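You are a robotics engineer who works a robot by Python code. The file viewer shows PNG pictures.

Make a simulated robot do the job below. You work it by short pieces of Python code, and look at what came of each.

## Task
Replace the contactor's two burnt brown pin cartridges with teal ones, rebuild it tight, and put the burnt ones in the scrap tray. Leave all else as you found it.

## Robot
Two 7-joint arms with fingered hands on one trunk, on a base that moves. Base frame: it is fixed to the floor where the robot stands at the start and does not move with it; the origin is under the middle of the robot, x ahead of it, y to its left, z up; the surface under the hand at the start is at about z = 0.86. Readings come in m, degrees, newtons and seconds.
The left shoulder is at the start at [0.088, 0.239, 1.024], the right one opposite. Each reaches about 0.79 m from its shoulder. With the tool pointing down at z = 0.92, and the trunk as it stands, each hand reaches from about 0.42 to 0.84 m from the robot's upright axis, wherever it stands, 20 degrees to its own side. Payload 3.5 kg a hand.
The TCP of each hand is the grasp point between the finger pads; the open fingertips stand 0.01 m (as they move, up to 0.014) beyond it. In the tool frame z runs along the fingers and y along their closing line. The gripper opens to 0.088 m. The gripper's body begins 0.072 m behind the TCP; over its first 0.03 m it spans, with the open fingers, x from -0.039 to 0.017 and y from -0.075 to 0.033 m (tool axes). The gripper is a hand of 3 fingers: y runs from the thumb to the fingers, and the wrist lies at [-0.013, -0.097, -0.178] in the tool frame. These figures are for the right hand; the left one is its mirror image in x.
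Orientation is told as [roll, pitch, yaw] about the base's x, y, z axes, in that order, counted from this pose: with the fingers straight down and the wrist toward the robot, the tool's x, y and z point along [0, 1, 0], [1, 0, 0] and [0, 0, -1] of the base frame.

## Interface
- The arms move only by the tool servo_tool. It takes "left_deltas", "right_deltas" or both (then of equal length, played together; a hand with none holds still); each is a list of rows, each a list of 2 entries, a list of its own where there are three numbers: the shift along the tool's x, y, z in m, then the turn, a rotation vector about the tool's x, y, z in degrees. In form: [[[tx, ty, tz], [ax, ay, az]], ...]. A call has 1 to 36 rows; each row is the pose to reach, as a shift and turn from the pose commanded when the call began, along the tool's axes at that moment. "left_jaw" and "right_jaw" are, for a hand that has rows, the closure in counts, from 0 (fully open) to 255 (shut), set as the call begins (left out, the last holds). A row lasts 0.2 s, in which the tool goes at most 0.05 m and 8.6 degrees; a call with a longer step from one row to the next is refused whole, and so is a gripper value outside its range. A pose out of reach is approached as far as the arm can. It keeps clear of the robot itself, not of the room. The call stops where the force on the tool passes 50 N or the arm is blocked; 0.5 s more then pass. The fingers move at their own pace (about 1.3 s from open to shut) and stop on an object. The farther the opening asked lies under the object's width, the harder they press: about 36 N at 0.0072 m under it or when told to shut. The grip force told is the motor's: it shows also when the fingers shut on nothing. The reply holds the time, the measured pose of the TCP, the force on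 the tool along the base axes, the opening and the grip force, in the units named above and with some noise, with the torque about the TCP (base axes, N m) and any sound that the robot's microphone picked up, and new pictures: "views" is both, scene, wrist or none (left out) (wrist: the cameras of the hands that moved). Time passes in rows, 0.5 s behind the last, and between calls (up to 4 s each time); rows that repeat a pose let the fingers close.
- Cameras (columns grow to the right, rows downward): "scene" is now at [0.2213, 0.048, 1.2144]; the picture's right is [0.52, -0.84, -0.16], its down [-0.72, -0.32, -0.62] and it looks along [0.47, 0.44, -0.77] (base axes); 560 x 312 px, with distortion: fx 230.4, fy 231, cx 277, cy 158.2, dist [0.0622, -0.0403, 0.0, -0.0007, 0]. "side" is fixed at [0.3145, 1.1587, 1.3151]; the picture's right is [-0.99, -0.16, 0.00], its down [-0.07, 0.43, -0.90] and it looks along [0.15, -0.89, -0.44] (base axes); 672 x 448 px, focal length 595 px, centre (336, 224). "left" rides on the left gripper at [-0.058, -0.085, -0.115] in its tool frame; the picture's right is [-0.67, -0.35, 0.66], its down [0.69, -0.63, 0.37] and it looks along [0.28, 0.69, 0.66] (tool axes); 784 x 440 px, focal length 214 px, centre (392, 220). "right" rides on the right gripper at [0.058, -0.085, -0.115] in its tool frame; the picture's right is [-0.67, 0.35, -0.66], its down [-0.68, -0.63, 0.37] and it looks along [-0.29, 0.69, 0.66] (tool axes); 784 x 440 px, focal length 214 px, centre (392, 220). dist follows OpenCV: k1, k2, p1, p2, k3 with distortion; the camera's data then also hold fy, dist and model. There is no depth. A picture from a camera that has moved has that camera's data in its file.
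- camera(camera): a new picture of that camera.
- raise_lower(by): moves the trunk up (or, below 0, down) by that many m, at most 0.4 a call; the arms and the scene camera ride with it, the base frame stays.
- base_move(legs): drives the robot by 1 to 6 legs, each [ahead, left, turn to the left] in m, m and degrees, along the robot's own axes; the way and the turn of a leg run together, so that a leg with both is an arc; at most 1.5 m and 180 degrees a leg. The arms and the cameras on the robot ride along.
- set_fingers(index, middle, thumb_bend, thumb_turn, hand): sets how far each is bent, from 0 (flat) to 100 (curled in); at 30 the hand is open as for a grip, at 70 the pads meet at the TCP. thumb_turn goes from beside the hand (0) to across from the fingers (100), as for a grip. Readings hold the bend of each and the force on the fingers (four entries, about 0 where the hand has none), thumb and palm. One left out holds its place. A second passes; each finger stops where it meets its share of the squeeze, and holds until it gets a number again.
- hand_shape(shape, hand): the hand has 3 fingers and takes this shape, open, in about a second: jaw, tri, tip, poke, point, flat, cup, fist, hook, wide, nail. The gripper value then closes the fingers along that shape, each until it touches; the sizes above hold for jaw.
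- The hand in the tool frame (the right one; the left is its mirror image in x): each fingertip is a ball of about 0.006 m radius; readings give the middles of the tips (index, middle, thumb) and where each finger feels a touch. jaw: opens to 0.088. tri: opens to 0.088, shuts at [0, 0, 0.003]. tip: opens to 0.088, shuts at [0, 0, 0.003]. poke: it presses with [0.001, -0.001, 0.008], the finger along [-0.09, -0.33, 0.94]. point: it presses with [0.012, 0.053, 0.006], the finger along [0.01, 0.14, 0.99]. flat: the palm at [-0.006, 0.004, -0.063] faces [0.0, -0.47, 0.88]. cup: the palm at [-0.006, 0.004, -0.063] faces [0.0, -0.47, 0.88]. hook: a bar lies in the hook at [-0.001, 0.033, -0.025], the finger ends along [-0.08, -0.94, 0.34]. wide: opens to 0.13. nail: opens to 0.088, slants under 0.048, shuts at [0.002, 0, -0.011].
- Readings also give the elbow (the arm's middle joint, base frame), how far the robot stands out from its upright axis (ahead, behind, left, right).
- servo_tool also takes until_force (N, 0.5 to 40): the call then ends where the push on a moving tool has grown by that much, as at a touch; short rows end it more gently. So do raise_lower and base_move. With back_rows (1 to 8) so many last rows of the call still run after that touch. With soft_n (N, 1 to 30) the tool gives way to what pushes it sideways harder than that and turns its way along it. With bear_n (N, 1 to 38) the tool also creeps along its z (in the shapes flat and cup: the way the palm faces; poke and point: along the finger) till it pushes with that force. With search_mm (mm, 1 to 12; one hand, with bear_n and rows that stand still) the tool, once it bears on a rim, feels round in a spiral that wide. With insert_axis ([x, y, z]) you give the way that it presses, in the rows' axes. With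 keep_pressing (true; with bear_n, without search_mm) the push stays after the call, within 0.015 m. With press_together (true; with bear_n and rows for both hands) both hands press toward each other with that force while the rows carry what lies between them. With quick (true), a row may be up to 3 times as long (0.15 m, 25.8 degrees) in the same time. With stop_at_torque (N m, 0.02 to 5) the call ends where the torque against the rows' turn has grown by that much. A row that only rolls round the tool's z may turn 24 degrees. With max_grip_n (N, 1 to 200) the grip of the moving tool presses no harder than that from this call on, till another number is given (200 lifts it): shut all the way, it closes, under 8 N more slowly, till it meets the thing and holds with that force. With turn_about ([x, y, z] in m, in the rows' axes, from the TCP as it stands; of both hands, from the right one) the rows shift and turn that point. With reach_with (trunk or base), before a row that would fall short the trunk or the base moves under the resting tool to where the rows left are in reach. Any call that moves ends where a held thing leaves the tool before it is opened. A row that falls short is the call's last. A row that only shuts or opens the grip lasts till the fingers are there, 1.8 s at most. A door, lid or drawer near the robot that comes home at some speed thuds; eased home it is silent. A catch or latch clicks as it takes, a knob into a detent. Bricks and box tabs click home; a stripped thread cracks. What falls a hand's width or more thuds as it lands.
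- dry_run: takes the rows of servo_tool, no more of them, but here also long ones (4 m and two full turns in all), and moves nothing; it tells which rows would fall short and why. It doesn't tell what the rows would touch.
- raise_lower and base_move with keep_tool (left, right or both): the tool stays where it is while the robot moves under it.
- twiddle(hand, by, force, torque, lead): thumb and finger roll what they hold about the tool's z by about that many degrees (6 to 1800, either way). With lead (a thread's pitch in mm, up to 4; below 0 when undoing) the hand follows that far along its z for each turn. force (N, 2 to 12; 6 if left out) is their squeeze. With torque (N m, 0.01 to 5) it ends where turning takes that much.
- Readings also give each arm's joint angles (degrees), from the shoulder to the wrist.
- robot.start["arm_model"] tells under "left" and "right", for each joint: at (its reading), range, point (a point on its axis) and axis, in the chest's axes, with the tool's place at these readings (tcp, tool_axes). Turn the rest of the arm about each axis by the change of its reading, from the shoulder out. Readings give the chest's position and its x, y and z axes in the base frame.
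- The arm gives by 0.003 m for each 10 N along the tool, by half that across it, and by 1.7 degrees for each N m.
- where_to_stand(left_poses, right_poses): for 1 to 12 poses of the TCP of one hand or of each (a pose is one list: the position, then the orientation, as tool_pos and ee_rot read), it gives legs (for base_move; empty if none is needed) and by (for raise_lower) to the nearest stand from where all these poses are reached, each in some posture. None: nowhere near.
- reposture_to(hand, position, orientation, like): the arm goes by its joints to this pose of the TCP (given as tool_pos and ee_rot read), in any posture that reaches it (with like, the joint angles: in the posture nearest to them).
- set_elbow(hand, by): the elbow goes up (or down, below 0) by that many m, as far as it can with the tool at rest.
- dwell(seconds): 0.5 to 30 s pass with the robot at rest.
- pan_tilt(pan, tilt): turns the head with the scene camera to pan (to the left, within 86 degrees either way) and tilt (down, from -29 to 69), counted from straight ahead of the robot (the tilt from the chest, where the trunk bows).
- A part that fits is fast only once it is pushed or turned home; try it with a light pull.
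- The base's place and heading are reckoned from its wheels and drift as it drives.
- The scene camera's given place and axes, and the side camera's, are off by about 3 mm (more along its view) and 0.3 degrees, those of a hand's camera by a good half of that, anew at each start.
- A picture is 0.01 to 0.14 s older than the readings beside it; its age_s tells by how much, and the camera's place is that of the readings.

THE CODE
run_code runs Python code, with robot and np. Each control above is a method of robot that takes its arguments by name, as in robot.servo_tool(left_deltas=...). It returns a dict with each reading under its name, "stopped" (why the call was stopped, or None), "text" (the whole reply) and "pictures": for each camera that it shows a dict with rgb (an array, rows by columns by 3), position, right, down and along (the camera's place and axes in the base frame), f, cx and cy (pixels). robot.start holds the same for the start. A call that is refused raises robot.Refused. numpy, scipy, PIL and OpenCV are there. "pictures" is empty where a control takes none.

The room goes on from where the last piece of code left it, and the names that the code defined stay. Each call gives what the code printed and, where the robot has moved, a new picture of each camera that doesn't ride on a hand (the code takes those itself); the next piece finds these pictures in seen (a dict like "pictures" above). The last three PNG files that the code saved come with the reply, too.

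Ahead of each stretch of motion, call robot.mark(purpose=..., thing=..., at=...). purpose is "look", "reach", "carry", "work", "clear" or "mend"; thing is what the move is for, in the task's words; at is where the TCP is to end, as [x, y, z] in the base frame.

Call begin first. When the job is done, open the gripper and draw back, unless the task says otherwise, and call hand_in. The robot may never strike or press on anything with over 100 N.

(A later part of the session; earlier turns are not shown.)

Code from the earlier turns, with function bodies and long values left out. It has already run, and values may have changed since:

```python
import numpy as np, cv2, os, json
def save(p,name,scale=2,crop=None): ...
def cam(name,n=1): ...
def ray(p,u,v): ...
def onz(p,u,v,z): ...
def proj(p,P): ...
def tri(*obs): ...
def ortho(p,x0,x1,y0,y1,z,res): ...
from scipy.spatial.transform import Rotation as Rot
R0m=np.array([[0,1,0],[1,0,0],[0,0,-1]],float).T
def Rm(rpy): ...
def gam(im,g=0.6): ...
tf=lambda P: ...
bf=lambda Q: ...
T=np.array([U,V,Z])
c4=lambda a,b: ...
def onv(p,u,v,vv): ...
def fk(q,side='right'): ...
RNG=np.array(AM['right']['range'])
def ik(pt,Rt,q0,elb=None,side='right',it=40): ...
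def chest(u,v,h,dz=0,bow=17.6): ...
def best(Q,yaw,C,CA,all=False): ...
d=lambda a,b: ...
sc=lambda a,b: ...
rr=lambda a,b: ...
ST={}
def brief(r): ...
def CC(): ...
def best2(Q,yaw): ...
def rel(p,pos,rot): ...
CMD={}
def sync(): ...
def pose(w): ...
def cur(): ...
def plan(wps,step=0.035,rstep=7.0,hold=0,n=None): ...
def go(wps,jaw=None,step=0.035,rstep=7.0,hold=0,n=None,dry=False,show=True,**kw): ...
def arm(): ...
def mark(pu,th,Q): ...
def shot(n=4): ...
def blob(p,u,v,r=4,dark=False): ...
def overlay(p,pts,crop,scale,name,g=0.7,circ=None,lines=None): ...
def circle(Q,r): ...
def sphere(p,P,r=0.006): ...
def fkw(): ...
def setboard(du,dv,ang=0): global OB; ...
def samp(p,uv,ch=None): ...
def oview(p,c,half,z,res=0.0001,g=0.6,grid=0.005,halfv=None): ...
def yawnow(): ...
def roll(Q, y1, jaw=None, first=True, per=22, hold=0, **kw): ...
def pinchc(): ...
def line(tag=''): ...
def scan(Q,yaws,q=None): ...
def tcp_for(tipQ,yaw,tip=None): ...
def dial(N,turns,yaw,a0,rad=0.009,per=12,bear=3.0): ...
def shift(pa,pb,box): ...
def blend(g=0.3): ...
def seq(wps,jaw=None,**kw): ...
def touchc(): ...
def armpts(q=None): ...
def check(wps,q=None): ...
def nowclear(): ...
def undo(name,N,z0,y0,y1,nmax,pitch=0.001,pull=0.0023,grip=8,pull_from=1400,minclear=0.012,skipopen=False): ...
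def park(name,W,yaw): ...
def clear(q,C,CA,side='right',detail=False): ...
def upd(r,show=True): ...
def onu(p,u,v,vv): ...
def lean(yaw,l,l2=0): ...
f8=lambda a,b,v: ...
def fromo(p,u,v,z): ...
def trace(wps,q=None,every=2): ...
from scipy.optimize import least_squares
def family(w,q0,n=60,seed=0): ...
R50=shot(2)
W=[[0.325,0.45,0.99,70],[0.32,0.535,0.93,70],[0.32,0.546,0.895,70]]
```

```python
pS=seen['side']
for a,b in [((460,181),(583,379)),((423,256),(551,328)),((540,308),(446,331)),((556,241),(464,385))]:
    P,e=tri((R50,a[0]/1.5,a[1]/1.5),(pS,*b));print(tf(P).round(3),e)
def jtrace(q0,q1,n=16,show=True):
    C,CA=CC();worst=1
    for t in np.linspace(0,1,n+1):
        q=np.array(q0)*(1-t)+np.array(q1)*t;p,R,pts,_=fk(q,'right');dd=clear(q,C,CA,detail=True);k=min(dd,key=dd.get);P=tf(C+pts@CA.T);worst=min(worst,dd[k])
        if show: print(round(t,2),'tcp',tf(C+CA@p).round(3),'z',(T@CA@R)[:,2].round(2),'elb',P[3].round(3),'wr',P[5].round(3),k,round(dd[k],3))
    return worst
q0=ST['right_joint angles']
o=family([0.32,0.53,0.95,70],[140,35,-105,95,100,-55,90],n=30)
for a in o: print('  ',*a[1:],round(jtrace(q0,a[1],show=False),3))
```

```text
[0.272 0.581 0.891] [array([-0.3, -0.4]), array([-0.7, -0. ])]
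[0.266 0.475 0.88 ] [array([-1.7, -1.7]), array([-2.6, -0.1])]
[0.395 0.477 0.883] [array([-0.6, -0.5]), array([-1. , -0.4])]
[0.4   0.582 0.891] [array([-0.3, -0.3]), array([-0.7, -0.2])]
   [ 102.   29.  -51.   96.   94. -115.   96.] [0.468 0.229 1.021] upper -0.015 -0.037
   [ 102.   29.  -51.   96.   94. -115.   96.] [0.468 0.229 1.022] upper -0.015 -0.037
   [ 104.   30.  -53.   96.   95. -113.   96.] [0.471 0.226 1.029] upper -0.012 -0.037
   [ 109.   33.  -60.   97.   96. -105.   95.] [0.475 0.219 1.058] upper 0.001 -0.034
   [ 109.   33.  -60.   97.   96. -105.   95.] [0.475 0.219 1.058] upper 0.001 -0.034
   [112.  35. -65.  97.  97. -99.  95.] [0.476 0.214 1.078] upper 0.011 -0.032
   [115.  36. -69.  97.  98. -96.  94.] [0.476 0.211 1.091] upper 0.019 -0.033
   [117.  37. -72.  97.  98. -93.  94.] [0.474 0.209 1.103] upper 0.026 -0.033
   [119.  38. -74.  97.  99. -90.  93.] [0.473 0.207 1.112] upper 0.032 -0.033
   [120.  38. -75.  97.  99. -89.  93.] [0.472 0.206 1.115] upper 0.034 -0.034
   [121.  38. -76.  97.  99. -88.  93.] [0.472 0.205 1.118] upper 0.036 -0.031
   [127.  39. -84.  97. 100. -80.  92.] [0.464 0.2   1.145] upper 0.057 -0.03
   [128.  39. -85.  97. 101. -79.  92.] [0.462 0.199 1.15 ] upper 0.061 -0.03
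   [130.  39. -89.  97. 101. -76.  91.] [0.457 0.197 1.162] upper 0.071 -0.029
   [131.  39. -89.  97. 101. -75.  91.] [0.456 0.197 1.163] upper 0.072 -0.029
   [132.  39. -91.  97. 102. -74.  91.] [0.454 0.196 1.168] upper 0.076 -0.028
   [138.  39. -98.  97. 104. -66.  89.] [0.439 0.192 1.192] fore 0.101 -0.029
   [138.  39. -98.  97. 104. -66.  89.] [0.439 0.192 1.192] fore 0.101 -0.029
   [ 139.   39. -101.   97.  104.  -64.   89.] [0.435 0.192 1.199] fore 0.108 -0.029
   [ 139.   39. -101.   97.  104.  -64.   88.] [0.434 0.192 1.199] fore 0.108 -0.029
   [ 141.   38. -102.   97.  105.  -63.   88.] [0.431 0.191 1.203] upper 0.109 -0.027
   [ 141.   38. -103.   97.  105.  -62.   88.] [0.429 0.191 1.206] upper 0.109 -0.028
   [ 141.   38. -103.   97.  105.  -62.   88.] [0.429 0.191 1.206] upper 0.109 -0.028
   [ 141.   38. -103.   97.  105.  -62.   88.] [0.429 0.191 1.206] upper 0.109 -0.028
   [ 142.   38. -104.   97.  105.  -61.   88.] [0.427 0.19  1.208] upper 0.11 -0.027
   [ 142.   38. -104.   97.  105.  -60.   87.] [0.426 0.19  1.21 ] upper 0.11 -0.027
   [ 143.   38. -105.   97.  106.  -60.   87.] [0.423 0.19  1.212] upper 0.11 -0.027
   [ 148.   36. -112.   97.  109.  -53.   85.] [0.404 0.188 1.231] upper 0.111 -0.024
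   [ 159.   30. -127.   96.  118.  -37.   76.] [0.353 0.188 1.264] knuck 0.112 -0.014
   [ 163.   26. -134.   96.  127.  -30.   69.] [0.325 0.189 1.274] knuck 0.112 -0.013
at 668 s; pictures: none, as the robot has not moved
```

```python
jtrace(q0,[141,38,-103,97,105,-62,88],n=10)
res=[]
for w in ([0.30,0.45,1.10,70],[0.25,0.45,1.05,70],[0.30,0.45,1.15,70],[0.25,0.42,1.10,70],[0.2,0.42,1.05,80],[0.28,0.38,1.1,70],[0.30,0.5,1.1,90],[0.3,0.5,1.05,100],[0.25,0.5,1.0,90]):
    o=family(w,[145,45,-105,110,110,-60,90],n=14)
    b=sorted([(jtrace(q0,a[1],show=False),list(a[1]),a[2]) for a in o if a[1][1]<100],key=lambda x:-x[0])
    print(w,[ (round(x[0],3),[int(y) for y in x[1]]) for x in b[:2]], 'min',round(b[-1][0],3) if b else None)
```

```text
0.0 tcp [0.333 0.318 1.04 ] z [-0.01  0.   -1.  ] elb [ 0.411 -0.04   1.258] wr [0.306 0.224 1.218] upper 0.081
0.1 tcp [0.412 0.303 1.093] z [-0.05  0.21 -0.98] elb [ 0.423 -0.102  1.232] wr [0.374 0.18  1.251] upper 0.08
0.2 tcp [0.477 0.28  1.122] z [-0.12  0.4  -0.91] elb [ 0.444 -0.143  1.19 ] wr [0.439 0.136 1.259] knuck 0.051
0.3 tcp [0.524 0.272 1.122] z [-0.22  0.53 -0.82] elb [ 0.473 -0.155  1.14 ] wr [0.495 0.112 1.244] knuck 0.007
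0.4 tcp [0.546 0.291 1.103] z [-0.35  0.59 -0.73] elb [ 0.505 -0.138  1.095] wr [0.538 0.121 1.214] knuck 0.003
0.5 tcp [0.538 0.338 1.077] z [-0.48  0.57 -0.67] elb [ 0.533 -0.095  1.065] wr [0.555 0.166 1.184] palm -0.015
0.6 tcp [0.498 0.398 1.051] z [-0.57  0.48 -0.66] elb [ 0.551 -0.033  1.057] wr [0.542 0.234 1.163] palm -0.025
0.7 tcp [0.435 0.453 1.026] z [-0.6   0.34 -0.72] elb [0.552 0.037 1.072] wr [0.497 0.307 1.152] fore2 0.002
0.8 tcp [0.37  0.493 0.997] z [-0.52  0.18 -0.83] elb [0.532 0.103 1.107] wr [0.429 0.369 1.146] fore2 0.017
0.9 tcp [0.326 0.516 0.966] z [-0.32  0.06 -0.95] elb [0.49  0.157 1.154] wr [0.357 0.411 1.137] fore 0.054
1.0 tcp [0.319 0.53  0.947] z [-0. -0. -1.] elb [0.429 0.192 1.204] wr [0.298 0.435 1.126] upper 0.109
[0.3, 0.45, 1.1, 70] [(np.float64(0.05), [169, 48, -112, 101, 136, -65, 73]), (np.float64(0.046), [166, 49, -108, 101, 134, -69, 77])] min 0.002
[0.25, 0.45, 1.05, 70] [(np.float64(0.056), [169, 42, -111, 108, 128, -59, 86]), (np.float64(0.05), [165, 43, -107, 108, 126, -64, 89])] min 0.004
[0.3, 0.45, 1.15, 70] [(np.float64(0.05), [169, 48, -108, 92, 143, -75, 71]), (np.float64(0.05), [166, 49, -103, 93, 141, -79, 74])] min 0.018
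[0.25, 0.42, 1.1, 70] [(np.float64(0.068), [169, 49, -103, 108, 135, -72, 87]), (np.float64(0.066), [168, 49, -102, 108, 134, -73, 87])] min 0.036
[0.2, 0.42, 1.05, 80] [(np.float64(0.078), [169, 44, -104, 115, 127, -58, 86]), (np.float64(0.078), [168, 44, -102, 115, 126, -60, 87])] min 0.03
[0.28, 0.38, 1.1, 70] [(np.float64(0.072), [169, 59, -102, 116, 134, -74, 86]), (np.float64(0.072), [169, 59, -102, 116, 134, -74, 86])] min 0.051
[0.3, 0.5, 1.1, 90] [(np.float64(0.036), [159, 45, -107, 88, 142, -61, 43]), (np.float64(0.03), [151, 46, -95, 88, 135, -69, 51])] min -0.004
[0.3, 0.5, 1.05, 100] [(np.float64(0.028), [153, 46, -107, 94, 139, -52, 32]), (np.float64(0.022), [144, 48, -93, 94, 130, -61, 41])] min -0.008
[0.25, 0.5, 1.0, 90] [(np.float64(0.033), [162, 36, -117, 102, 127, -39, 55]), (np.float64(0.022), [147, 41, -97, 102, 115, -57, 69])] min -0.016
at 668 s; pictures: none, as the robot has not moved
```

```python
def jdev(q0,q1,n=20):
    C,CA=CC();Ps=[]
    for t in np.linspace(0,1,n+1):
        q=np.array(q0)*(1-t)+np.array(q1)*t;Ps.append(tf(C+CA@fk(q,'right')[0]))
    Ps=np.array(Ps);a,b=Ps[0],Ps[-1];s=np.clip((Ps-a)@(b-a)/max(1e-9,(b-a)@(b-a)),0,1)
    return np.linalg.norm(Ps-a-s[:,None]*(b-a),axis=1).max(),Ps[:,2].min()-min(a[2],b[2])
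for w in ([0.28,0.38,1.1,70],[0.33,0.38,1.15,70],[0.36,0.35,1.15,70],[0.40,0.33,1.18,70],[0.38,0.28,1.10,65],[0.40,0.22,1.05,60],[0.35,0.42,1.2,70]):
    o=family(w,[150,65,-95,120,130,-75,85],n=14)
    print(w)
    for a in o[::2]:
        if a[1][1]<105: print('    ',a[1],a[2],round(jtrace(q0,a[1],show=False),3),np.round(jdev(q0,a[1]),3))
```

```text
[0.28, 0.38, 1.1, 70]
     [ 132.   53.  -56.  115.  134. -117.  113.] [0.484 0.128 1.192] 0.045 [0.19 0.  ]
     [ 141.   57.  -67.  116.  132. -104.  105.] [0.473 0.102 1.222] 0.055 [0.186 0.   ]
     [150.  59. -79. 116. 132. -93.  99.] [0.457 0.079 1.248] 0.061 [0.183 0.   ]
     [154.  60. -84. 116. 132. -89.  96.] [0.448 0.069 1.26 ] 0.062 [0.183 0.   ]
     [159.  60. -90. 116. 132. -84.  93.] [0.438 0.06  1.271] 0.066 [0.181 0.   ]
     [166.  59. -99. 116. 133. -77.  89.] [0.42  0.047 1.287] 0.069 [0.179 0.   ]
     [ 168.   59. -101.  116.  134.  -75.   87.] [0.414 0.043 1.292] 0.071 [0.178 0.   ]
[0.33, 0.38, 1.15, 70]
     [ 136.   59.  -59.  105.  138. -116.   99.] [0.487 0.095 1.207] 0.042 [0.207 0.   ]
     [ 136.   59.  -59.  105.  138. -115.   98.] [0.487 0.094 1.208] 0.043 [0.208 0.   ]
     [151.  64. -80. 106. 138. -98.  87.] [0.463 0.056 1.248] 0.051 [0.198 0.   ]
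     [153.  64. -82. 106. 138. -96.  86.] [0.46  0.052 1.252] 0.054 [0.198 0.   ]
     [160.  64. -91. 106. 139. -90.  81.] [0.446 0.039 1.267] 0.056 [0.196 0.   ]
     [162.  64. -93. 106. 139. -88.  80.] [0.441 0.036 1.271] 0.059 [0.196 0.   ]
     [ 167.   63. -101.  106.  141.  -83.   76.] [0.427 0.026 1.284] 0.058 [0.192 0.   ]
[0.36, 0.35, 1.15, 70]
     [ 132.   66.  -55.  109.  140. -118.   96.] [0.505 0.063 1.193] 0.044 [0.176 0.   ]
     [ 136.   67.  -59.  109.  140. -114.   93.] [0.501 0.053 1.202] 0.05 [0.177 0.   ]
     [151.  71. -80. 109. 139. -98.  83.] [0.477 0.02  1.237] 0.053 [0.171 0.   ]
     [156.  72. -87. 109. 140. -94.  80.] [0.469 0.011 1.247] 0.053 [0.166 0.   ]
     [160.  72. -91. 109. 140. -91.  78.] [0.462 0.006 1.254] 0.057 [0.167 0.   ]
     [162.  71. -94. 109. 140. -90.  77.] [0.458 0.003 1.258] 0.055 [0.168 0.   ]
     [ 169.   71. -104.  109.  142.  -84.   72.] [ 0.442 -0.008  1.272] 0.056 [0.162 0.   ]
[0.4, 0.33, 1.18, 70]
     [ 137.   72.  -60.  103.  144. -117.   86.] [0.503 0.027 1.202] 0.047 [0.15 0.  ]
     [ 145.   74.  -70.  103.  144. -109.   80.] [0.492 0.011 1.218] 0.053 [0.15 0.  ]
     [ 150.   75.  -78.  104.  144. -105.   77.] [0.484 0.001 1.228] 0.049 [0.145 0.   ]
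     [ 153.   76.  -82.  104.  144. -102.   75.] [ 0.479 -0.004  1.234] 0.05 [0.143 0.   ]
     [ 157.   76.  -87.  104.  144. -100.   73.] [ 0.474 -0.01   1.24 ] 0.05 [0.142 0.   ]
     [165.  76. -98. 104. 145. -94.  68.] [ 0.459 -0.021  1.254] 0.049 [0.138 0.   ]
     [ 169.   75. -103.  103.  146.  -91.   66.] [ 0.451 -0.026  1.261] 0.051 [0.141 0.   ]
[0.38, 0.28, 1.1, 65]
     [ 127.   82.  -52.  127.  142. -113.  100.] [ 0.521 -0.017  1.168] 0.06 [0.101 0.   ]
     [ 137.   85.  -64.  127.  140. -105.   94.] [ 0.509 -0.034  1.185] 0.061 [0.102 0.   ]
     [151.  86. -82. 127. 138. -97.  88.] [ 0.492 -0.053  1.206] 0.056 [0.106 0.   ]
     [154.  87. -85. 127. 138. -95.  88.] [ 0.489 -0.055  1.209] 0.058 [0.105 0.   ]
     [160.  87. -93. 128. 137. -92.  85.] [ 0.48  -0.062  1.218] 0.055 [0.105 0.   ]
     [ 167.   86. -101.  127.  137.  -88.   83.] [ 0.471 -0.069  1.227] 0.057 [0.108 0.   ]
     [ 169.   86. -104.  127.  137.  -87.   82.] [ 0.469 -0.07   1.229] 0.055 [0.107 0.   ]
[0.4, 0.22, 1.05, 60]
     [ 111.   97.  -40.  140.  141. -108.   98.] [ 0.514 -0.096  1.135] 0.061 [0.055 0.   ]
     [ 127.  100.  -58.  141.  138. -102.   94.] [ 0.502 -0.109  1.149] 0.058 [0.063 0.   ]
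     [143. 101. -76. 141. 136. -98.  91.] [ 0.494 -0.117  1.159] 0.054 [0.071 0.   ]
     [159. 102. -95. 141. 135. -95.  89.] [ 0.486 -0.123  1.167] 0.049 [0.08 0.  ]
     [163. 101. -99. 141. 134. -94.  89.] [ 0.484 -0.124  1.169] 0.049 [0.083 0.   ]
     [ 169.  101. -105.  141.  134.  -93.   88.] [ 0.481 -0.126  1.172] 0.049 [0.085 0.   ]
     [ 169.  101. -105.  141.  134.  -93.   88.] [ 0.481 -0.126  1.173] 0.049 [0.085 0.   ]
[0.35, 0.42, 1.2, 70]
     [ 136.   49.  -52.   86.  138. -128.   95.] [0.467 0.14  1.207] 0.046 [0.249 0.   ]
     [ 146.   55.  -71.   87.  139. -110.   84.] [0.454 0.105 1.242] 0.047 [0.235 0.   ]
     [ 152.   56.  -79.   87.  141. -103.   79.] [0.444 0.09  1.257] 0.053 [0.231 0.   ]
     [ 154.   56.  -83.   87.  141. -101.   77.] [0.439 0.085 1.263] 0.049 [0.229 0.   ]
     [157.  56. -87.  87. 142. -98.  75.] [0.434 0.08  1.269] 0.051 [0.227 0.   ]
     [161.  56. -93.  87. 144. -94.  72.] [0.424 0.072 1.279] 0.051 [0.224 0.   ]
     [ 167.   55. -103.   87.  148.  -87.   66.] [0.406 0.061 1.294] 0.05 [0.219 0.   ]
at 668 s; pictures: none, as the robot has not moved
```

```python
def repos(w,like):
    p1,R1=pose(w)
    e=Rot.from_matrix(R1@R0m.T).as_euler('xyz',degrees=True)
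    assert np.abs(Rm(e)-R1).max()<1e-6
    r=upd(robot.reposture_to(hand='right',position=[float(x) for x in p1],orientation=[float(x) for x in e],like=[float(x) for x in like]))
    if r['stopped']: sync()
    else: CMD['p']=p1;CMD['R']=R1
    arm();return r
mark('carry','burnt brown cartridge to the scrap tray',[0.33,0.53,0.89])
try:
    r=repos([0.28,0.38,1.10,70],[148,59,-76,116,132,-96,100]);print(ST.get('right_touch'))
    trace([[0.31,0.48,1.02,70],[0.325,0.53,0.93,70],[0.325,0.53,0.89,70]],every=1)
except robot.Refused as e: print('refused',e)
```

```text
refused it found no way there; nothing moved
at 668 s; pictures: scene, side
```

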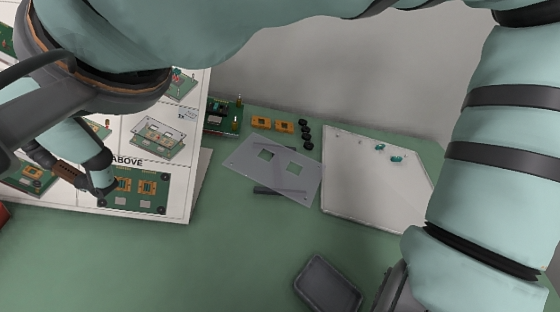

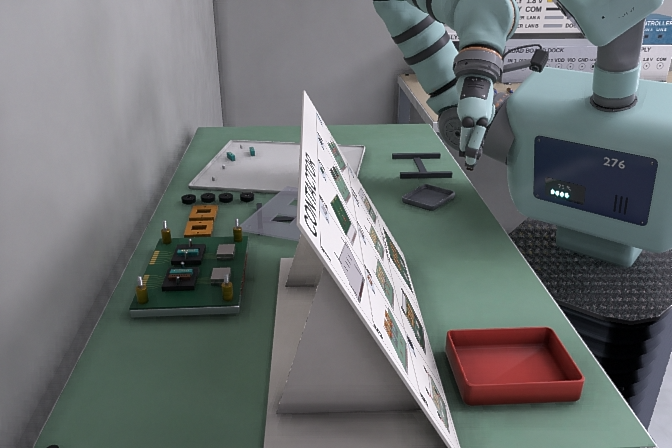

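```python
ok=False
for w,lk in (([0.35,0.35,1.11,68],[140,68,-66,117,136,-104,96]),([0.38,0.29,1.10,65],[135,83,-62,126,140,-106,95])):
    o=family(w,lk,n=8);a=min(o,key=lambda a:np.abs(a[1]-lk).sum());print(w,a[1],jtrace(q0,a[1],show=False),jdev(q0,a[1]))
    if jtrace(q0,a[1],show=False)<0.045: continue
    try:
        r=repos(w,a[1]);print(ST.get('right_touch'));ok=True;break
    except robot.Refused as e: print('refused',e)
if ok: trace([[0.325,0.47,1.03,70],[0.328,0.525,0.94,70],[0.328,0.53,0.89,70]],every=1)
```

```text
[0.35, 0.35, 1.11, 68] [ 138.   69.  -67.  117.  134. -105.   96.] 0.04661796480731904 (np.float64(0.1741239363824254), np.float64(0.0))
refused it found no way there; nothing moved
[0.38, 0.29, 1.1, 65] [ 136.   83.  -64.  126.  138. -106.   95.] 0.055220802746132176 (np.float64(0.10766895539032914), np.float64(0.0))
refused it found no way there; nothing moved
at 668 s; pictures: scene, side
```

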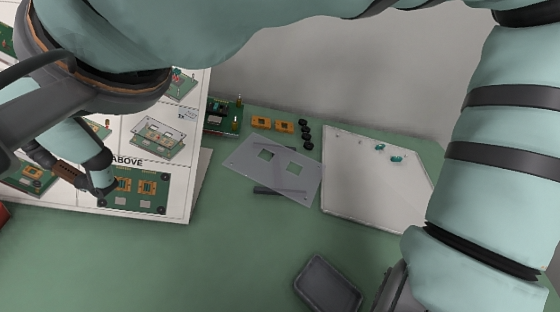

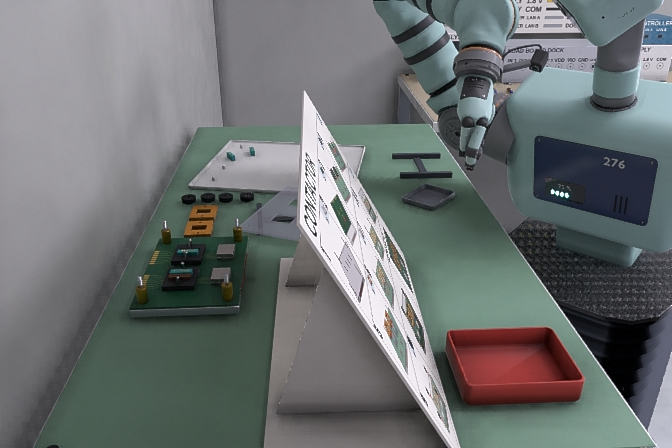

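```python
def dr(W,**k):
    rows,_,_=plan(W,**k);t=robot.dry_run(right_deltas=rows[:36])['text'];return len(rows),t.split('\n')[0][:170]
tail=[[0.345,0.32,1.0,66],[0.328,0.47,0.98,70],[0.328,0.53,0.90,70]]
for back in ([[0.42,0.19,1.04,55]],[[0.45,0.17,1.02,50]],[[0.45,0.17,1.04,50],[0.46,0.17,0.97,45],[0.39,0.22,0.97,50]],[[0.50,0.15,1.03,45]],[[0.56,0.14,1.02,35],[0.44,0.18,1.04,50]],[[0.42,0.19,1.10,55]],[[0.45,0.19,1.15,55],[0.38,0.28,1.12,60]]):
    print(back,dr(back+tail,step=0.045,rstep=8))
```

```text
[[0.42, 0.19, 1.04, 55]] (19, 'right hand would fall short: row 12, 13, 14, 15, 16, 17, 18, 19 (row 12: joint 2 at its end (1 is at the shoulder); short by 0.029 m and 1.0 degrees; another posture of t')
[[0.45, 0.17, 1.02, 50]] (22, 'right hand would fall short: row 14, 15, 16, 17, 18, 19, 20, 21, 22 (row 14: joint 2 at its end (1 is at the shoulder); short by 0.009 m and 0.0 degrees; another posture ')
[[0.45, 0.17, 1.04, 50], [0.46, 0.17, 0.97, 45], [0.39, 0.22, 0.97, 50]] (23, 'right hand would fall short: row 10, 11, 16, 17, 18, 19, 20, 21, 22, 23 (row 10: joint 4 at its end (1 is at the shoulder); short by 0.018 m and 1.0 degrees; another post')
[[0.5, 0.15, 1.03, 45]] (25, 'right hand would fall short: row 17, 18, 19, 20, 21, 22, 23, 24, 25 (row 17: joint 2 at its end (1 is at the shoulder); short by 0.013 m and 1.0 degrees; another posture ')
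[[0.56, 0.14, 1.02, 35], [0.44, 0.18, 1.04, 50]] (28, 'right hand would fall short: row 20, 21, 22, 23, 24, 25, 26, 27, 28 (row 20: joint 2 at its end (1 is at the shoulder); short by 0.012 m and 1.0 degrees; another posture ')
[[0.42, 0.19, 1.1, 55]] (21, 'right hand would fall short: row 13, 14, 15, 16, 17, 18, 19, 20, 21 (row 13: joint 2 at its end (1 is at the shoulder); short by 0.005 m and 0.0 degrees; another posture ')
[[0.45, 0.19, 1.15, 55], [0.38, 0.28, 1.12, 60]] (22, 'right hand would fall short: row 15, 16, 17, 18, 19, 20, 21, 22 (row 15: joint 2 at its end (1 is at the shoulder); short by 0.009 m and 1.0 degrees; another posture of t')
at 668 s; pictures: scene, side
```

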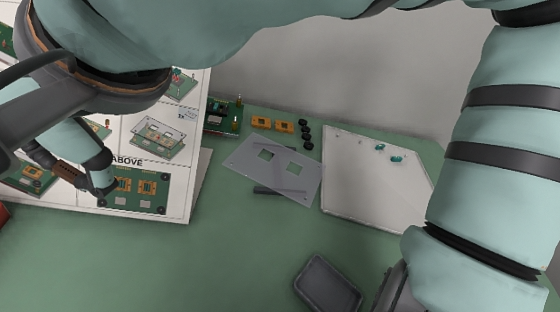

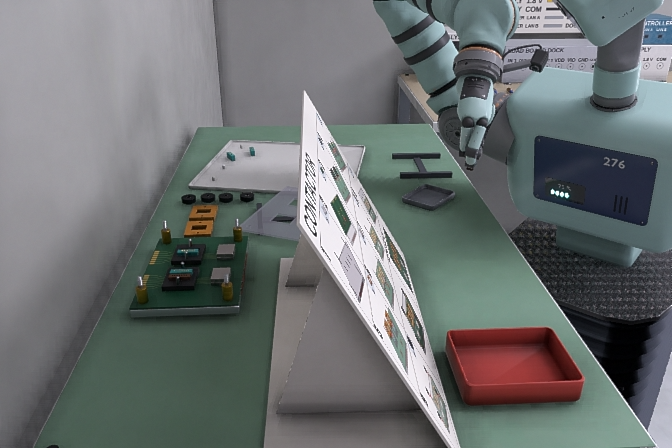

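```python
mark('mend','arm posture, to carry the burnt cartridge on',[0.42,0.21,1.06])
W=[[0.42,0.21,1.06,58]]
w_,t_=check(W)
r=go(W,jaw=255,max_grip_n=5)
q0=ST['right_joint angles']
ok=False
for w,lk in (([0.35,0.35,1.08,66],[130,66,-60,122,132,-108,102]),([0.38,0.29,1.08,63],[125,80,-55,129,138,-110,100]),([0.41,0.23,1.07,60],[111,97,-40,138,141,-108,98])):
    o=family(w,lk,n=10);a=min(o,key=lambda a:np.abs(a[1]-lk).sum());print(w,a[1],a[2],jtrace(q0,a[1],show=False),jdev(q0,a[1]))
    if jtrace(q0,a[1],show=False)<0.04: continue
    mark('carry','burnt brown cartridge to the scrap tray',[0.33,0.53,0.89])
    try:
        r=repos(w,a[1]);print(ST.get('right_touch'));ok=True;break
    except robot.Refused as e: print('refused',e)
if ok: trace([[0.328,0.47,1.02,70],[0.328,0.525,0.94,70],[0.328,0.53,0.89,70]],every=1)
```

```text
check 6 rows; worst (0.073, 'knuck', array([0.42, 0.21, 1.06]), np.float64(0.0)) end q [ 15. 118.  50. 131. 140. -93.  82.] | every row is in reach
t 670.4 uvz [0.4212 0.2097 1.0622] rot 0.4 0.2 58.0 F [-0.7 -0.1 -0.1] tq [0.01, 0.03, 0.0] w 0.0237 g 5.2 ff [3.7, 0.1, 0.1, 0.1, 3.8, 0.0]
    {"right joints allow a turn about the tool's z of": [70.0, -50.0]}
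    q [11.0, 117.4, 55.4, 130.7, 140.6, -95.3, 82.9] elbow [ 0.468 -0.143  1.165] clear knuck 0.076 trunk -0.109
[0.35, 0.35, 1.08, 66] [ 133.   69.  -65.  122.  130. -105.  102.] [0.51  0.05  1.188] 0.04008790528023788 (np.float64(0.04802232701963815), np.float64(0.0))
refused it found no way there; nothing moved
[0.38, 0.29, 1.08, 63] [ 129.   81.  -58.  129.  136. -109.  101.] [ 0.52  -0.015  1.171] 0.04969126060989812 (np.float64(0.033173096148565194), np.float64(0.0))
refused it found no way there; nothing moved
[0.41, 0.23, 1.07, 60] [ 113.   94.  -40.  135.  142. -112.   98.] [ 0.519 -0.081  1.137] 0.05947150125659064 (np.float64(0.02735284363031488), np.float64(0.0))
refused it found no way there; nothing moved
at 670 s; pictures: scene, side
```

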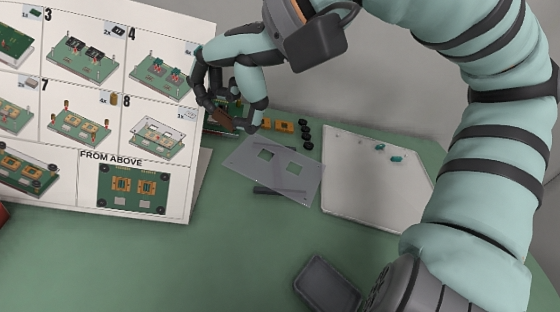

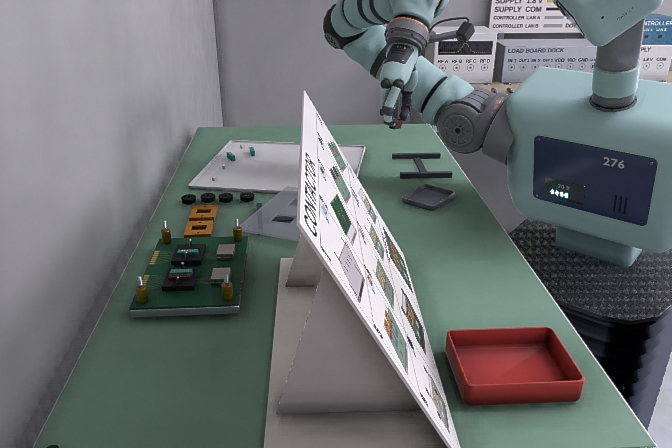

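```python
def sim(wps,q=None,**k):
    rows,_,_=plan(wps,**k);C,CA=CC();q=np.array(ST['right_joint angles'] if q is None else q);wc=1;we=0;Q=[]
    for d,a in rows:
        q,e=ik(CA.T@(CMD['p']+CMD['R']@d-C),CA.T@CMD['R']@Rot.from_rotvec(a,degrees=True).as_matrix(),q,it=12)
        wc=min(wc,clear(q,C,CA));we=max(we,e);Q.append(q)
        if e>0.02: break
    return np.array(Q),wc,we,len(rows)
o=family([0.42,0.21,1.06,58],[113,94,-40,135,142,-112,98],n=16)
for a in o: print('  ',*a[1:])
o=family([0.42,0.21,1.06,58],ST['right_joint angles'],n=16)
for a in o: print('  ',*a[1:])
print(ST['text'][-1500:])
```

```text
[  86.   78.   -4.  136.  162. -149.  127.] [ 0.551 -0.029  1.063] knuck 0.073
   [  86.   80.   -5.  136.  159. -145.  123.] [ 0.55  -0.036  1.068] knuck 0.073
   [  88.   86.   -9.  136.  152. -133.  112.] [ 0.541 -0.061  1.086] knuck 0.073
   [  91.   92.  -15.  136.  148. -124.  105.] [ 0.531 -0.081  1.101] knuck 0.073
   [  93.   94.  -19.  136.  146. -119.  102.] [ 0.525 -0.091  1.11 ] knuck 0.073
   [  95.   96.  -21.  137.  145. -117.  100.] [ 0.521 -0.096  1.114] knuck 0.073
   [ 101.   99.  -29.  137.  143. -112.   97.] [ 0.514 -0.106  1.124] knuck 0.073
   [ 109.  101.  -38.  137.  142. -108.   94.] [ 0.507 -0.114  1.132] knuck 0.073
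   [ 118.  102.  -48.  138.  141. -106.   92.] [ 0.501 -0.12   1.139] knuck 0.073
   [ 125.  103.  -56.  138.  140. -104.   91.] [ 0.498 -0.123  1.143] knuck 0.073
   [ 130.  104.  -61.  138.  140. -103.   91.] [ 0.495 -0.125  1.146] knuck 0.073
   [ 137.  104.  -70.  139.  139. -102.   90.] [ 0.493 -0.128  1.149] knuck 0.073
   [ 140.  104.  -73.  139.  138. -101.   89.] [ 0.491 -0.129  1.15 ] knuck 0.073
   [ 150.  104.  -83.  139.  137. -100.   88.] [ 0.488 -0.131  1.154] knuck 0.073
   [156. 104. -91. 139. 137. -99.  88.] [ 0.486 -0.133  1.156] knuck 0.073
   [ 42. 126.  20. 133. 141. -82.  74.] [ 0.432 -0.157  1.191] knuck 0.073
   [  92.   93.  -16.  136.  147. -122.  104.] [ 0.528 -0.085  1.105] knuck 0.073
   [  93.   94.  -18.  136.  146. -120.  102.] [ 0.526 -0.09   1.109] knuck 0.073
   [  95.   95.  -21.  137.  145. -117.  101.] [ 0.522 -0.095  1.113] knuck 0.073
   [ -35.  117.  101.  131.  137. -101.   87.] [ 0.483 -0.131  1.146] knuck 0.073
   [ -27.  116.   93.  130.  137. -100.   87.] [ 0.48  -0.133  1.148] knuck 0.073
   [ -7. 117.  73. 131. 138. -97.  85.] [ 0.474 -0.137  1.155] knuck 0.073
   [ -5. 117.  70. 131. 139. -97.  84.] [ 0.473 -0.138  1.156] knuck 0.073
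   [ -4. 117.  69. 131. 139. -97.  84.] [ 0.473 -0.138  1.156] knuck 0.073
   [ -1. 117.  66. 131. 139. -96.  84.] [ 0.472 -0.139  1.157] knuck 0.073
   [  5. 117.  61. 131. 139. -95.  83.] [ 0.47 -0.14  1.16] knuck 0.073
   [ 15. 118.  50. 131. 140. -93.  82.] [ 0.465 -0.143  1.164] knuck 0.073
   [ 29. 120.  35. 132. 140. -89.  79.] [ 0.454 -0.149  1.174] knuck 0.073
   [ 35. 122.  29. 132. 141. -87.  77.] [ 0.448 -0.152  1.179] knuck 0.073
   [ 35. 122.  29. 132. 141. -87.  77.] [ 0.447 -0.152  1.18 ] knuck 0.073
   [ 37. 123.  27. 133. 141. -86.  77.] [ 0.444 -0.153  1.182] knuck 0.073
   [ 44. 127.  17. 133. 142. -80.  72.] [ 0.426 -0.159  1.196] knuck 0.073
t: 670.4
left_tool_pos: [-0.2219, 0.5511, 1.1201]
left_ee_rot: [0.0, 0.1, 60.0]
left_ft_force: [0.6, -0.5, -0.3]
left_wrist_torque: [0.01, -0.02, 0.0]
left_gripper_width: 0.0876
left_grip_force: 0.1
left_shape: jaw
left_bend: [30.0, 30.0, 30.0, 97.0]
left_finger forces: [0.1, 0.1, 0.0, 0.0, 0.1, 0.1]
left_fingertips: [[-0.0042, 0.0491, 0.0022], [0.0086, 0.0502, 0.0028], [-0.0005, -0.0494, 0.0016]]
left_joint angles: [-41.8, 90.2, 117.8, 116.7, 159.6, -131.9, 77.0]
left_elbow: [-0.4531, 0.3918, 1.0826]
right_tool_pos: [0.3645, 0.2975, 1.0622]
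right_ee_rot: [0.4, 0.2, 70.7]
right_ft_force: [-0.7, -0.3, -0.1]
right_wrist_torque: [0.01, 0.03, 0.0]
right_gripper_width: 0.0237
right_grip_force: 5.2
right_shape: nail
right_bend: [71.0, 99.0, 50.0, 100.0]
right_finger forces: [3.7, 0.1, 0.1, 0.1, 3.8, 0.0]
right_fingertips: [[0.0015, 0.0183, -0.0114], [-0.008, -0.0017, -0.0474], [0.002, -0.019, -0.0104]]
right_touch: [[0.0009, 0.0145, -0.0098], -, [-0.0007, -0.0157, -0.005]]
right_joint angles: [11.0, 117.4, 55.4, 130.7, 140.6, -95.3, 82.9]
right_elbow: [0.4878, -0.0367, 1.1653]
right joints allow a turn about the tool's z of: [70.0, -50.0]
trunk travel left (down, up): [-0.109, 0.346]
robot x, y, heading: [-0.0171, 0.0761, 59.9]
stands out: [0.434, 0.258, 0.603, 0.565]
chest position: [0.0127, 0.135, 1.0196]
chest axes: [[0.4766, 0.8226, -0.3101], [-0.8653, 0.5012, -0.0004], [0.1551, 0.2685, 0.9507]]
head pan, tilt: [-50.0, 30.0]
at 670 s; pictures: none, as the robot has not moved
```

```python
import time
t0=time.time();rng=np.random.default_rng(1);found=[]
tail=[[0.345,0.33,1.03,66],[0.328,0.47,0.99,70],[0.328,0.53,0.90,70]]
n=0
while time.time()-t0<70:
    n+=1
    a=[rng.uniform(.42,.60),rng.uniform(.08,.20),rng.uniform(.97,1.16),rng.uniform(20,90)]
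    b=[rng.uniform(.38,.50),rng.uniform(.16,.25),rng.uniform(.96,1.10),rng.uniform(20,70)]
    Q,wc,we,N=sim([a,b]+tail,step=0.04,rstep=8)
    if we<0.004 and Q[-1,1]<100: found.append((N,wc,np.round(a,3),np.round(b,3),Q))
print(n,len(found))
found.sort(key=lambda f:f[0])
for f in found[:14]:
    Q=f[4];i=np.where(Q[:,1]<110)[0][0];print(f[0],round(f[1],3),f[2],f[3],'cross',i,Q[i].round(),'q2 after',Q[i:,1].round()[:14],'end',Q[-1].round())
```

```text
556 1
37 -0.027 [ 0.527  0.11   1.056 21.067] [ 0.489  0.165  1.005 65.325] cross 3 [  14.  108.   54.  131.  143. -120.  106.] q2 after [108. 106. 104. 102. 101. 100. 100.  98.  96.  93.  89.  87.  85.  85.] end [  96.   29.  -54.   98.   87. -110.   94.]
at 670 s; pictures: none, as the robot has not moved
```

```python
def elbz(q,by):
    C,CA=CC();q=np.array(q,float);p0,R0,pts,_=fk(q,'right');z0=(C+CA@pts[3])[2]
    for i in range(400):
        p,R,pts,axs=fk(q,'right');z=(C+CA@pts[3])[2]
        if (z-z0-by)*np.sign(by)>=0: break
        J=np.vstack([np.cross(axs,p-pts).T,0.3*axs.T]);N=np.linalg.svd(J)[2][-1]
        Je=(CA@(np.cross(axs[:3],pts[3]-pts[:3]).T@N[:3]))[2]
        qn=q+np.degrees(N*0.02*np.sign(Je*by))
        if (qn<RNG[:,0]+3).any() or (qn>RNG[:,1]-3).any(): break
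        q,_=ik(p0,R0,qn,it=3)
    return q
def simfrom(start,q,wps,**k):
    sv=dict(CMD);CMD['p'],CMD['R']=pose(start)
    try: return sim(wps,q,**k)
    finally: CMD.update(sv)
def elb(q):
    C,CA=CC();return tf(C+CA@fk(q,'right')[2][3]).round(3)
for a in ([0.47,0.16,1.06,40],[0.46,0.16,1.06,58],[0.48,0.15,1.06,50],[0.50,0.14,1.06,40],[0.45,0.17,1.08,45],[0.46,0.15,1.10,45],[0.45,0.17,1.03,45]):
    Q,wc,we,N=sim([a]);q=Q[-1];q2=elbz(q,-0.06)
    Q3,wc3,we3,N3=simfrom(a,q2,[[0.345,0.33,1.05,66]])
    print(a,q.round(),elb(q),round(wc,3),round(we,3),'->',q2.round(),elb(q2),'->',Q3[-1].round(),elb(Q3[-1]),round(wc3,3),round(we3,3),'max q2',Q3[:,1].max().round())
```

```text
[0.47, 0.16, 1.06, 40] [  14.  108.   55.  131.  143. -118.  103.] [ 0.481 -0.161  1.117] 0.06 0.0 -> [  66.   92.   12.  134.  161. -149.  128.] [ 0.528 -0.108  1.068] -> [ 104.   53.  -30.  129.  146. -148.  134.] [0.533 0.12  1.078] 0.054 0.0 max q2 90.0
[0.46, 0.16, 1.06, 58] [  13.  103.   57.  130.  144. -111.   81.] [ 0.485 -0.169  1.094] 0.065 0.0 -> [  60.   86.   22.  133.  161. -144.  108.] [ 0.535 -0.1    1.038] -> [ 107.   57.  -34.  129.  140. -139.  126.] [0.535 0.105 1.094] 0.063 0.0 max q2 86.0
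[0.48, 0.15, 1.06, 50] [  12.  102.   57.  130.  144. -117.   89.] [ 0.486 -0.171  1.088] 0.06 0.0 -> [  56.   87.   25.  132.  161. -149.  115.] [ 0.53  -0.112  1.038] -> [ 106.   56.  -33.  129.  142. -142.  129.] [0.535 0.111 1.088] 0.054 0.0 max q2 87.0
[0.5, 0.14, 1.06, 40] [  12.  102.   56.  129.  143. -124.   99.] [ 0.486 -0.171  1.087] 0.058 0.0 -> [  51.   90.   27.  131.  161. -153.  123.] [ 0.524 -0.124  1.044] -> [ 105.   54.  -31.  129.  144. -145.  131.] [0.534 0.115 1.083] 0.046 0.0 max q2 90.0
[0.45, 0.17, 1.08, 45] [  15.  112.   56.  129.  146. -114.   98.] [ 0.474 -0.155  1.138] 0.07 0.0 -> [ -62.  112.  131.  129.  142. -118.  101.] [ 0.48  -0.15   1.133] -> [ -56.  144.  121.  122.  126. -108.  102.] [0.504 0.013 1.15 ] 0.071 0.027 max q2 144.0
[0.46, 0.15, 1.1, 45] [  17.  110.   58.  125.  152. -123.   99.] [ 0.477 -0.16   1.127] 0.073 0.0 -> [  73.  101.    8.  129.  161. -138.  112.] [ 0.507 -0.131  1.105] -> [ 108.   58.  -35.  129.  139. -138.  126.] [0.535 0.103 1.096] 0.079 0.0 max q2 100.0
[0.45, 0.17, 1.03, 45] [  12.  107.   54.  138.  138. -110.  100.] [ 0.482 -0.162  1.112] 0.057 0.0 -> [  63.   89.   13.  141.  155. -142.  124.] [ 0.533 -0.102  1.052] -> [ 106.   55.  -32.  129.  142. -143.  129.] [0.534 0.112 1.087] 0.053 0.0 max q2 88.0
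at 670 s; pictures: none, as the robot has not moved
```

```python
mark('mend','arm posture, to carry the burnt cartridge on',[0.462,0.152,1.06])
r=go([0.462,0.152,1.06,58],jaw=255,max_grip_n=5)
if ST['right_joint angles'][1]<107:
    r=upd(robot.set_elbow(hand='right',by=-0.045));arm()
    trace([[0.345,0.33,1.06,66]],every=1)
```

```text
t 671.5 uvz [0.4634 0.1512 1.0601] rot 0.6 0.1 57.8 F [-0.5  0.4  0.2] tq [-0.01, 0.01, -0.01] w 0.0234 g 5.0 ff [3.6, 0.1, 0.0, 0.0, 3.7, 0.0]
    {"right joints allow a turn about the tool's z of": [80.0, -40.0]}
    q [13.6, 100.9, 58.0, 130.5, 147.0, -114.7, 82.3] elbow [ 0.486 -0.173  1.081] clear knuck 0.078 trunk -0.109
t 672.9 uvz [0.4638 0.1514 1.0604] rot 0.3 0.2 58.0 F [-0.5 -0.1  0.1] tq [0.02, -0.01, 0.01] w 0.0234 g 5.5 ff [3.6, 0.0, 0.1, 0.1, 3.7, 0.0]
    q [53.1, 89.9, 28.6, 132.1, 159.5, -139.1, 102.6] elbow [ 0.525 -0.121  1.046] clear knuck 0.079 trunk -0.109
0 [0.452 0.168 1.06 ] [  62.   91.   18.  134.  155. -133.  101.] elb [ 0.53  -0.112  1.057] knuck 0.068 0.0
1 [0.438 0.189 1.06 ] [  74.   92.    3.  135.  151. -128.  101.] elb [ 0.532 -0.098  1.076] knuck 0.065 0.0
2 [0.421 0.214 1.06 ] [  89.   89.  -13.  135.  148. -125.  104.] elb [ 0.538 -0.071  1.092] knuck 0.072 0.0
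3 [0.404 0.241 1.06 ] [  99.   82.  -23.  135.  146. -127.  110.] elb [ 0.545 -0.031  1.1  ] knuck 0.087 0.0
4 [0.386 0.268 1.06 ] [ 105.   76.  -30.  134.  144. -129.  115.] elb [0.547 0.008 1.107] upper 0.096 0.0
5 [0.369 0.293 1.06 ] [ 109.   70.  -34.  131.  142. -130.  118.] elb [0.544 0.043 1.113] upper 0.097 0.0
6 [0.355 0.314 1.06 ] [ 112.   64.  -38.  129.  140. -130.  120.] elb [0.539 0.071 1.116] upper 0.098 0.0
7 [0.345 0.33  1.06 ] [ 113.   61.  -39.  127.  138. -131.  121.] elb [0.534 0.09  1.118] fore 0.093 0.0
every row is in reach
right fingertips at the last pose, as now bent (base frame): [[0.265, 0.414, 1.073], [0.272, 0.394, 1.11], [0.258, 0.379, 1.073]]
at 673 s; pictures: scene, side
```

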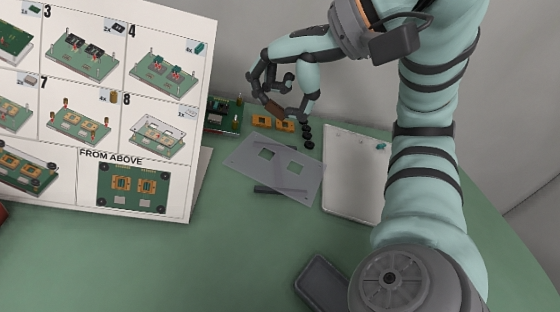

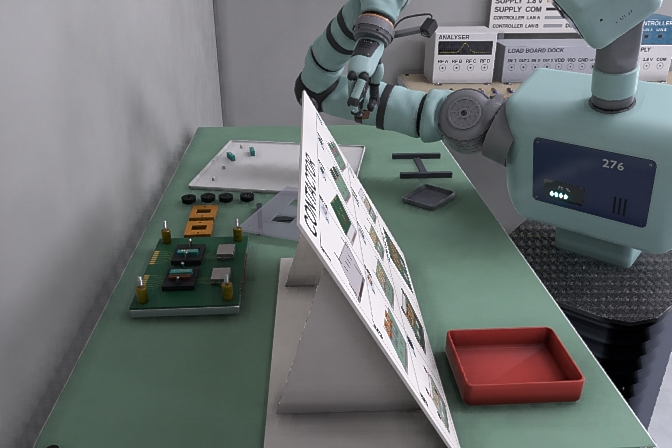

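```python
for y1,y2,zz,uu in [(66,70,1.06,.32),(50,30,1.06,.31),(40,10,1.08,.31),(66,90,1.06,.31),(66,110,1.06,.31),(50,30,1.0,.31),(45,20,1.12,.30)]:
    W=[[0.345,0.33,zz,y1],[uu,0.49,1.0,y2],[uu,0.53,0.89,y2]]
    Q,wc,we,N=sim(W);print(y1,y2,zz,uu,N,round(wc,3),round(we,3),Q[-1].round(),elb(Q[-1]))
Q,wc,we,N=sim([[0.345,0.33,1.06,66]])
for by in (0.06,0.09,0.12):
    q=elbz(Q[-1],by);Q2,wc,we,N=simfrom([0.345,0.33,1.06,66],q,[[0.32,0.49,1.0,66],[0.32,0.53,0.89,66]]);print(by,q.round(),elb(q),Q2[-1].round(),elb(Q2[-1]),round(wc,3))
```

```text
66 70 1.06 0.32 18 -0.037 0.0 [  89.   21.  -44.   99.   83. -121.   94.] [0.453 0.229 0.938]
50 30 1.06 0.31 19 0.028 0.0 [ 112.   21.  -71.   89.  106. -131.  151.] [0.429 0.262 1.05 ]
40 10 1.08 0.31 19 0.072 0.001 [ 125.   18.  -85.   80.  122. -127.  168.] [0.391 0.275 1.103]
66 90 1.06 0.31 19 -0.038 0.0 [  81.   14.  -31.   98.   82. -121.   66.] [0.426 0.23  0.893]
66 110 1.06 0.31 23 -0.058 0.0 [  77.    6.  -19.   93.   87. -126.   42.] [0.394 0.238 0.87 ]
50 30 1.0 0.31 18 0.025 0.015 [ 111.   21.  -69.   89.  106. -133.  152.] [0.429 0.262 1.043]
45 20 1.12 0.3 20 0.062 0.0 [ 119.   19.  -78.   85.  115. -131.  162.] [0.407 0.272 1.078]
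0.06 [ 131.   71.  -63.  128.  130. -105.  105.] [0.517 0.038 1.18 ] [112.  35. -75.  99.  90. -93. 102.] [0.478 0.217 1.067] 0.004
0.09 [143.  74. -78. 128. 128. -94.  99.] [0.5   0.016 1.208] [122.  36. -88.  99.  92. -80. 101.] [0.466 0.213 1.117] 0.036
0.12 [158.  75. -95. 129. 127. -82.  93.] [ 0.475 -0.004  1.239] [ 134.   35. -102.   99.   94.  -65.  101.] [0.44  0.211 1.168] 0.081
at 673 s; pictures: none, as the robot has not moved
```

```python
mark('carry','burnt brown cartridge to the scrap tray',[0.315,0.545,0.875])
W=[[0.345,0.33,1.08,45],[0.313,0.47,1.02,26]]
Q,wc,we,N=sim(W);print(wc,we,Q[-1].round(),dr(W))
r=go(W,jaw=255,max_grip_n=5)
W=[[0.313,0.535,0.94,22],[0.315,0.545,0.885,22]]
Q,wc,we,N=sim(W);print(wc,we,Q[-1].round(),elb(Q[-1]),dr(W))
if wc>0.04 and we<0.003 and dr(W)[1].startswith('every'):
    r=go(W,jaw=255,max_grip_n=5)
R51=shot(2);save(R51,'c.png',1.5)
```

```text
0.07226921606781428 3.153562530778678e-06 [ 132.   34.  -73.   96.  134. -137.  160.] (14, 'every row is in reach')
STOPPED: stopped in row 4 (right hand): the held thing left the tool; the commanded pose is now the measured one
t 674.0 uvz [0.4358 0.1811 1.068 ] rot 0.1 0.7 56.3 F [-0.1 -0.8  0.2] tq [-0.02, -0.03, -0.02] w 0.0119 g 0.1 ff [0.1, 0.0, 0.0, 0.0, 0.0, 0.1]
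    {"right joints allow a turn about the tool's z of": [30.0, -50.0], 'heard': 'thud', 'stopped in row 4 (right hand)': 'the held thing left the tool; the commanded pose is now the measured one'}
    q [76.6, 98.3, 0.8, 134.1, 152.2, -123.4, 99.8] elbow [ 0.516 -0.114  1.101] clear knuck 0.078 trunk -0.109
0.04791631831134158 1.6866112913692554e-06 [ 114.   18.  -73.   81.  108. -131.  155.] [0.409 0.272 1.054] (17, 'every row is in reach')
t 678.3 uvz [0.3145 0.5442 0.8851] rot -0.2 -0.2 22.5 F [-0.2 -0.7 -0.1] tq [0.0, -0.04, -0.02] w 0.0 g 4.9 ff [0.1, 0.0, 0.0, 0.1, 0.1, 0.1]
    {"right joints allow a turn about the tool's z of": [20.0, -170.0]}
    q [120.6, 20.0, -81.8, 82.9, 110.5, -121.7, 153.3] elbow [0.41  0.268 1.09 ] clear upper 0.068 trunk -0.109
at 678 s; pictures: scene, side, c.png
```

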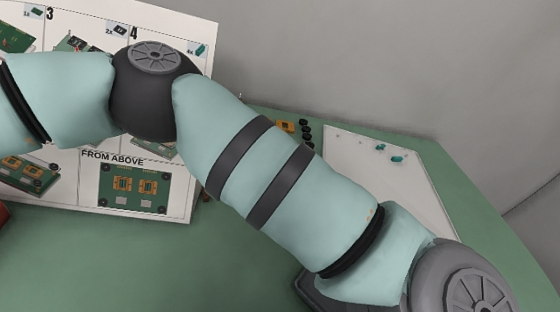

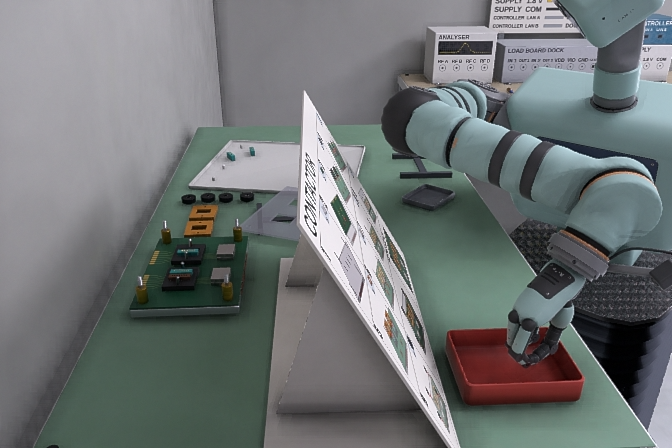

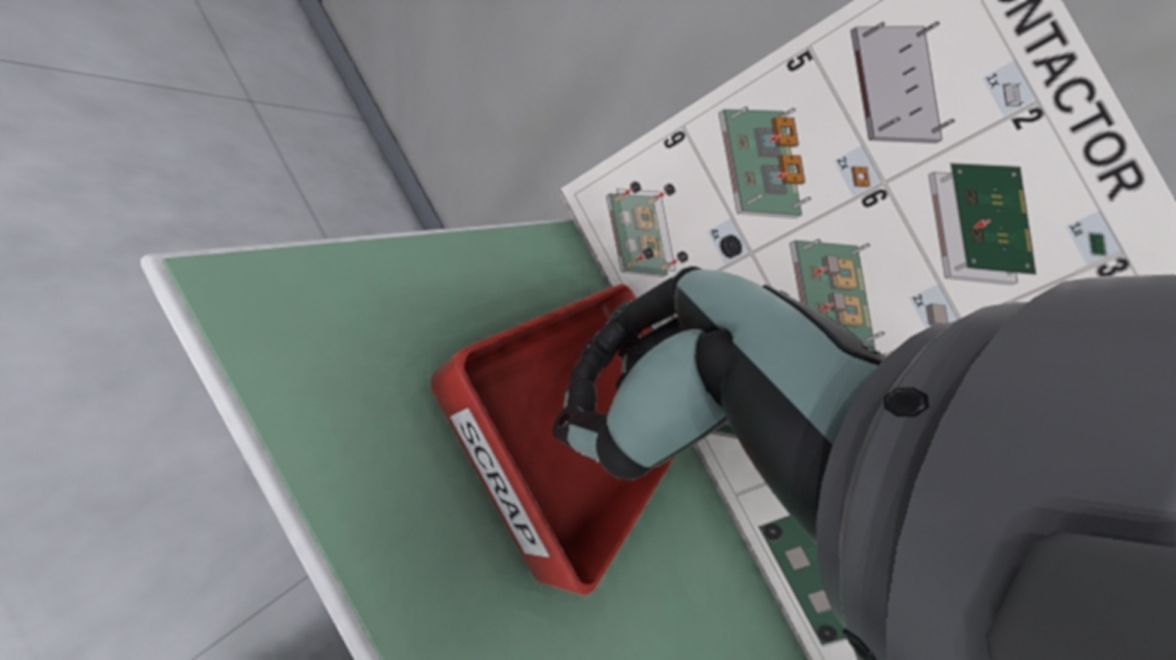

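```python
pC=cam('scene',4);pS=cam('side',4)
save(gam(pC['rgb'],0.7),'a.png',6,crop=[140,140,300,260])
save(gam(pS['rgb'],0.7),'b.png',4,crop=[220,140,470,300])
print(tf(onz(pC,205,197,0.866)))
```

```text
[0.4606 0.2331 0.866 ]
at 678 s; pictures: a.png, b.png
```

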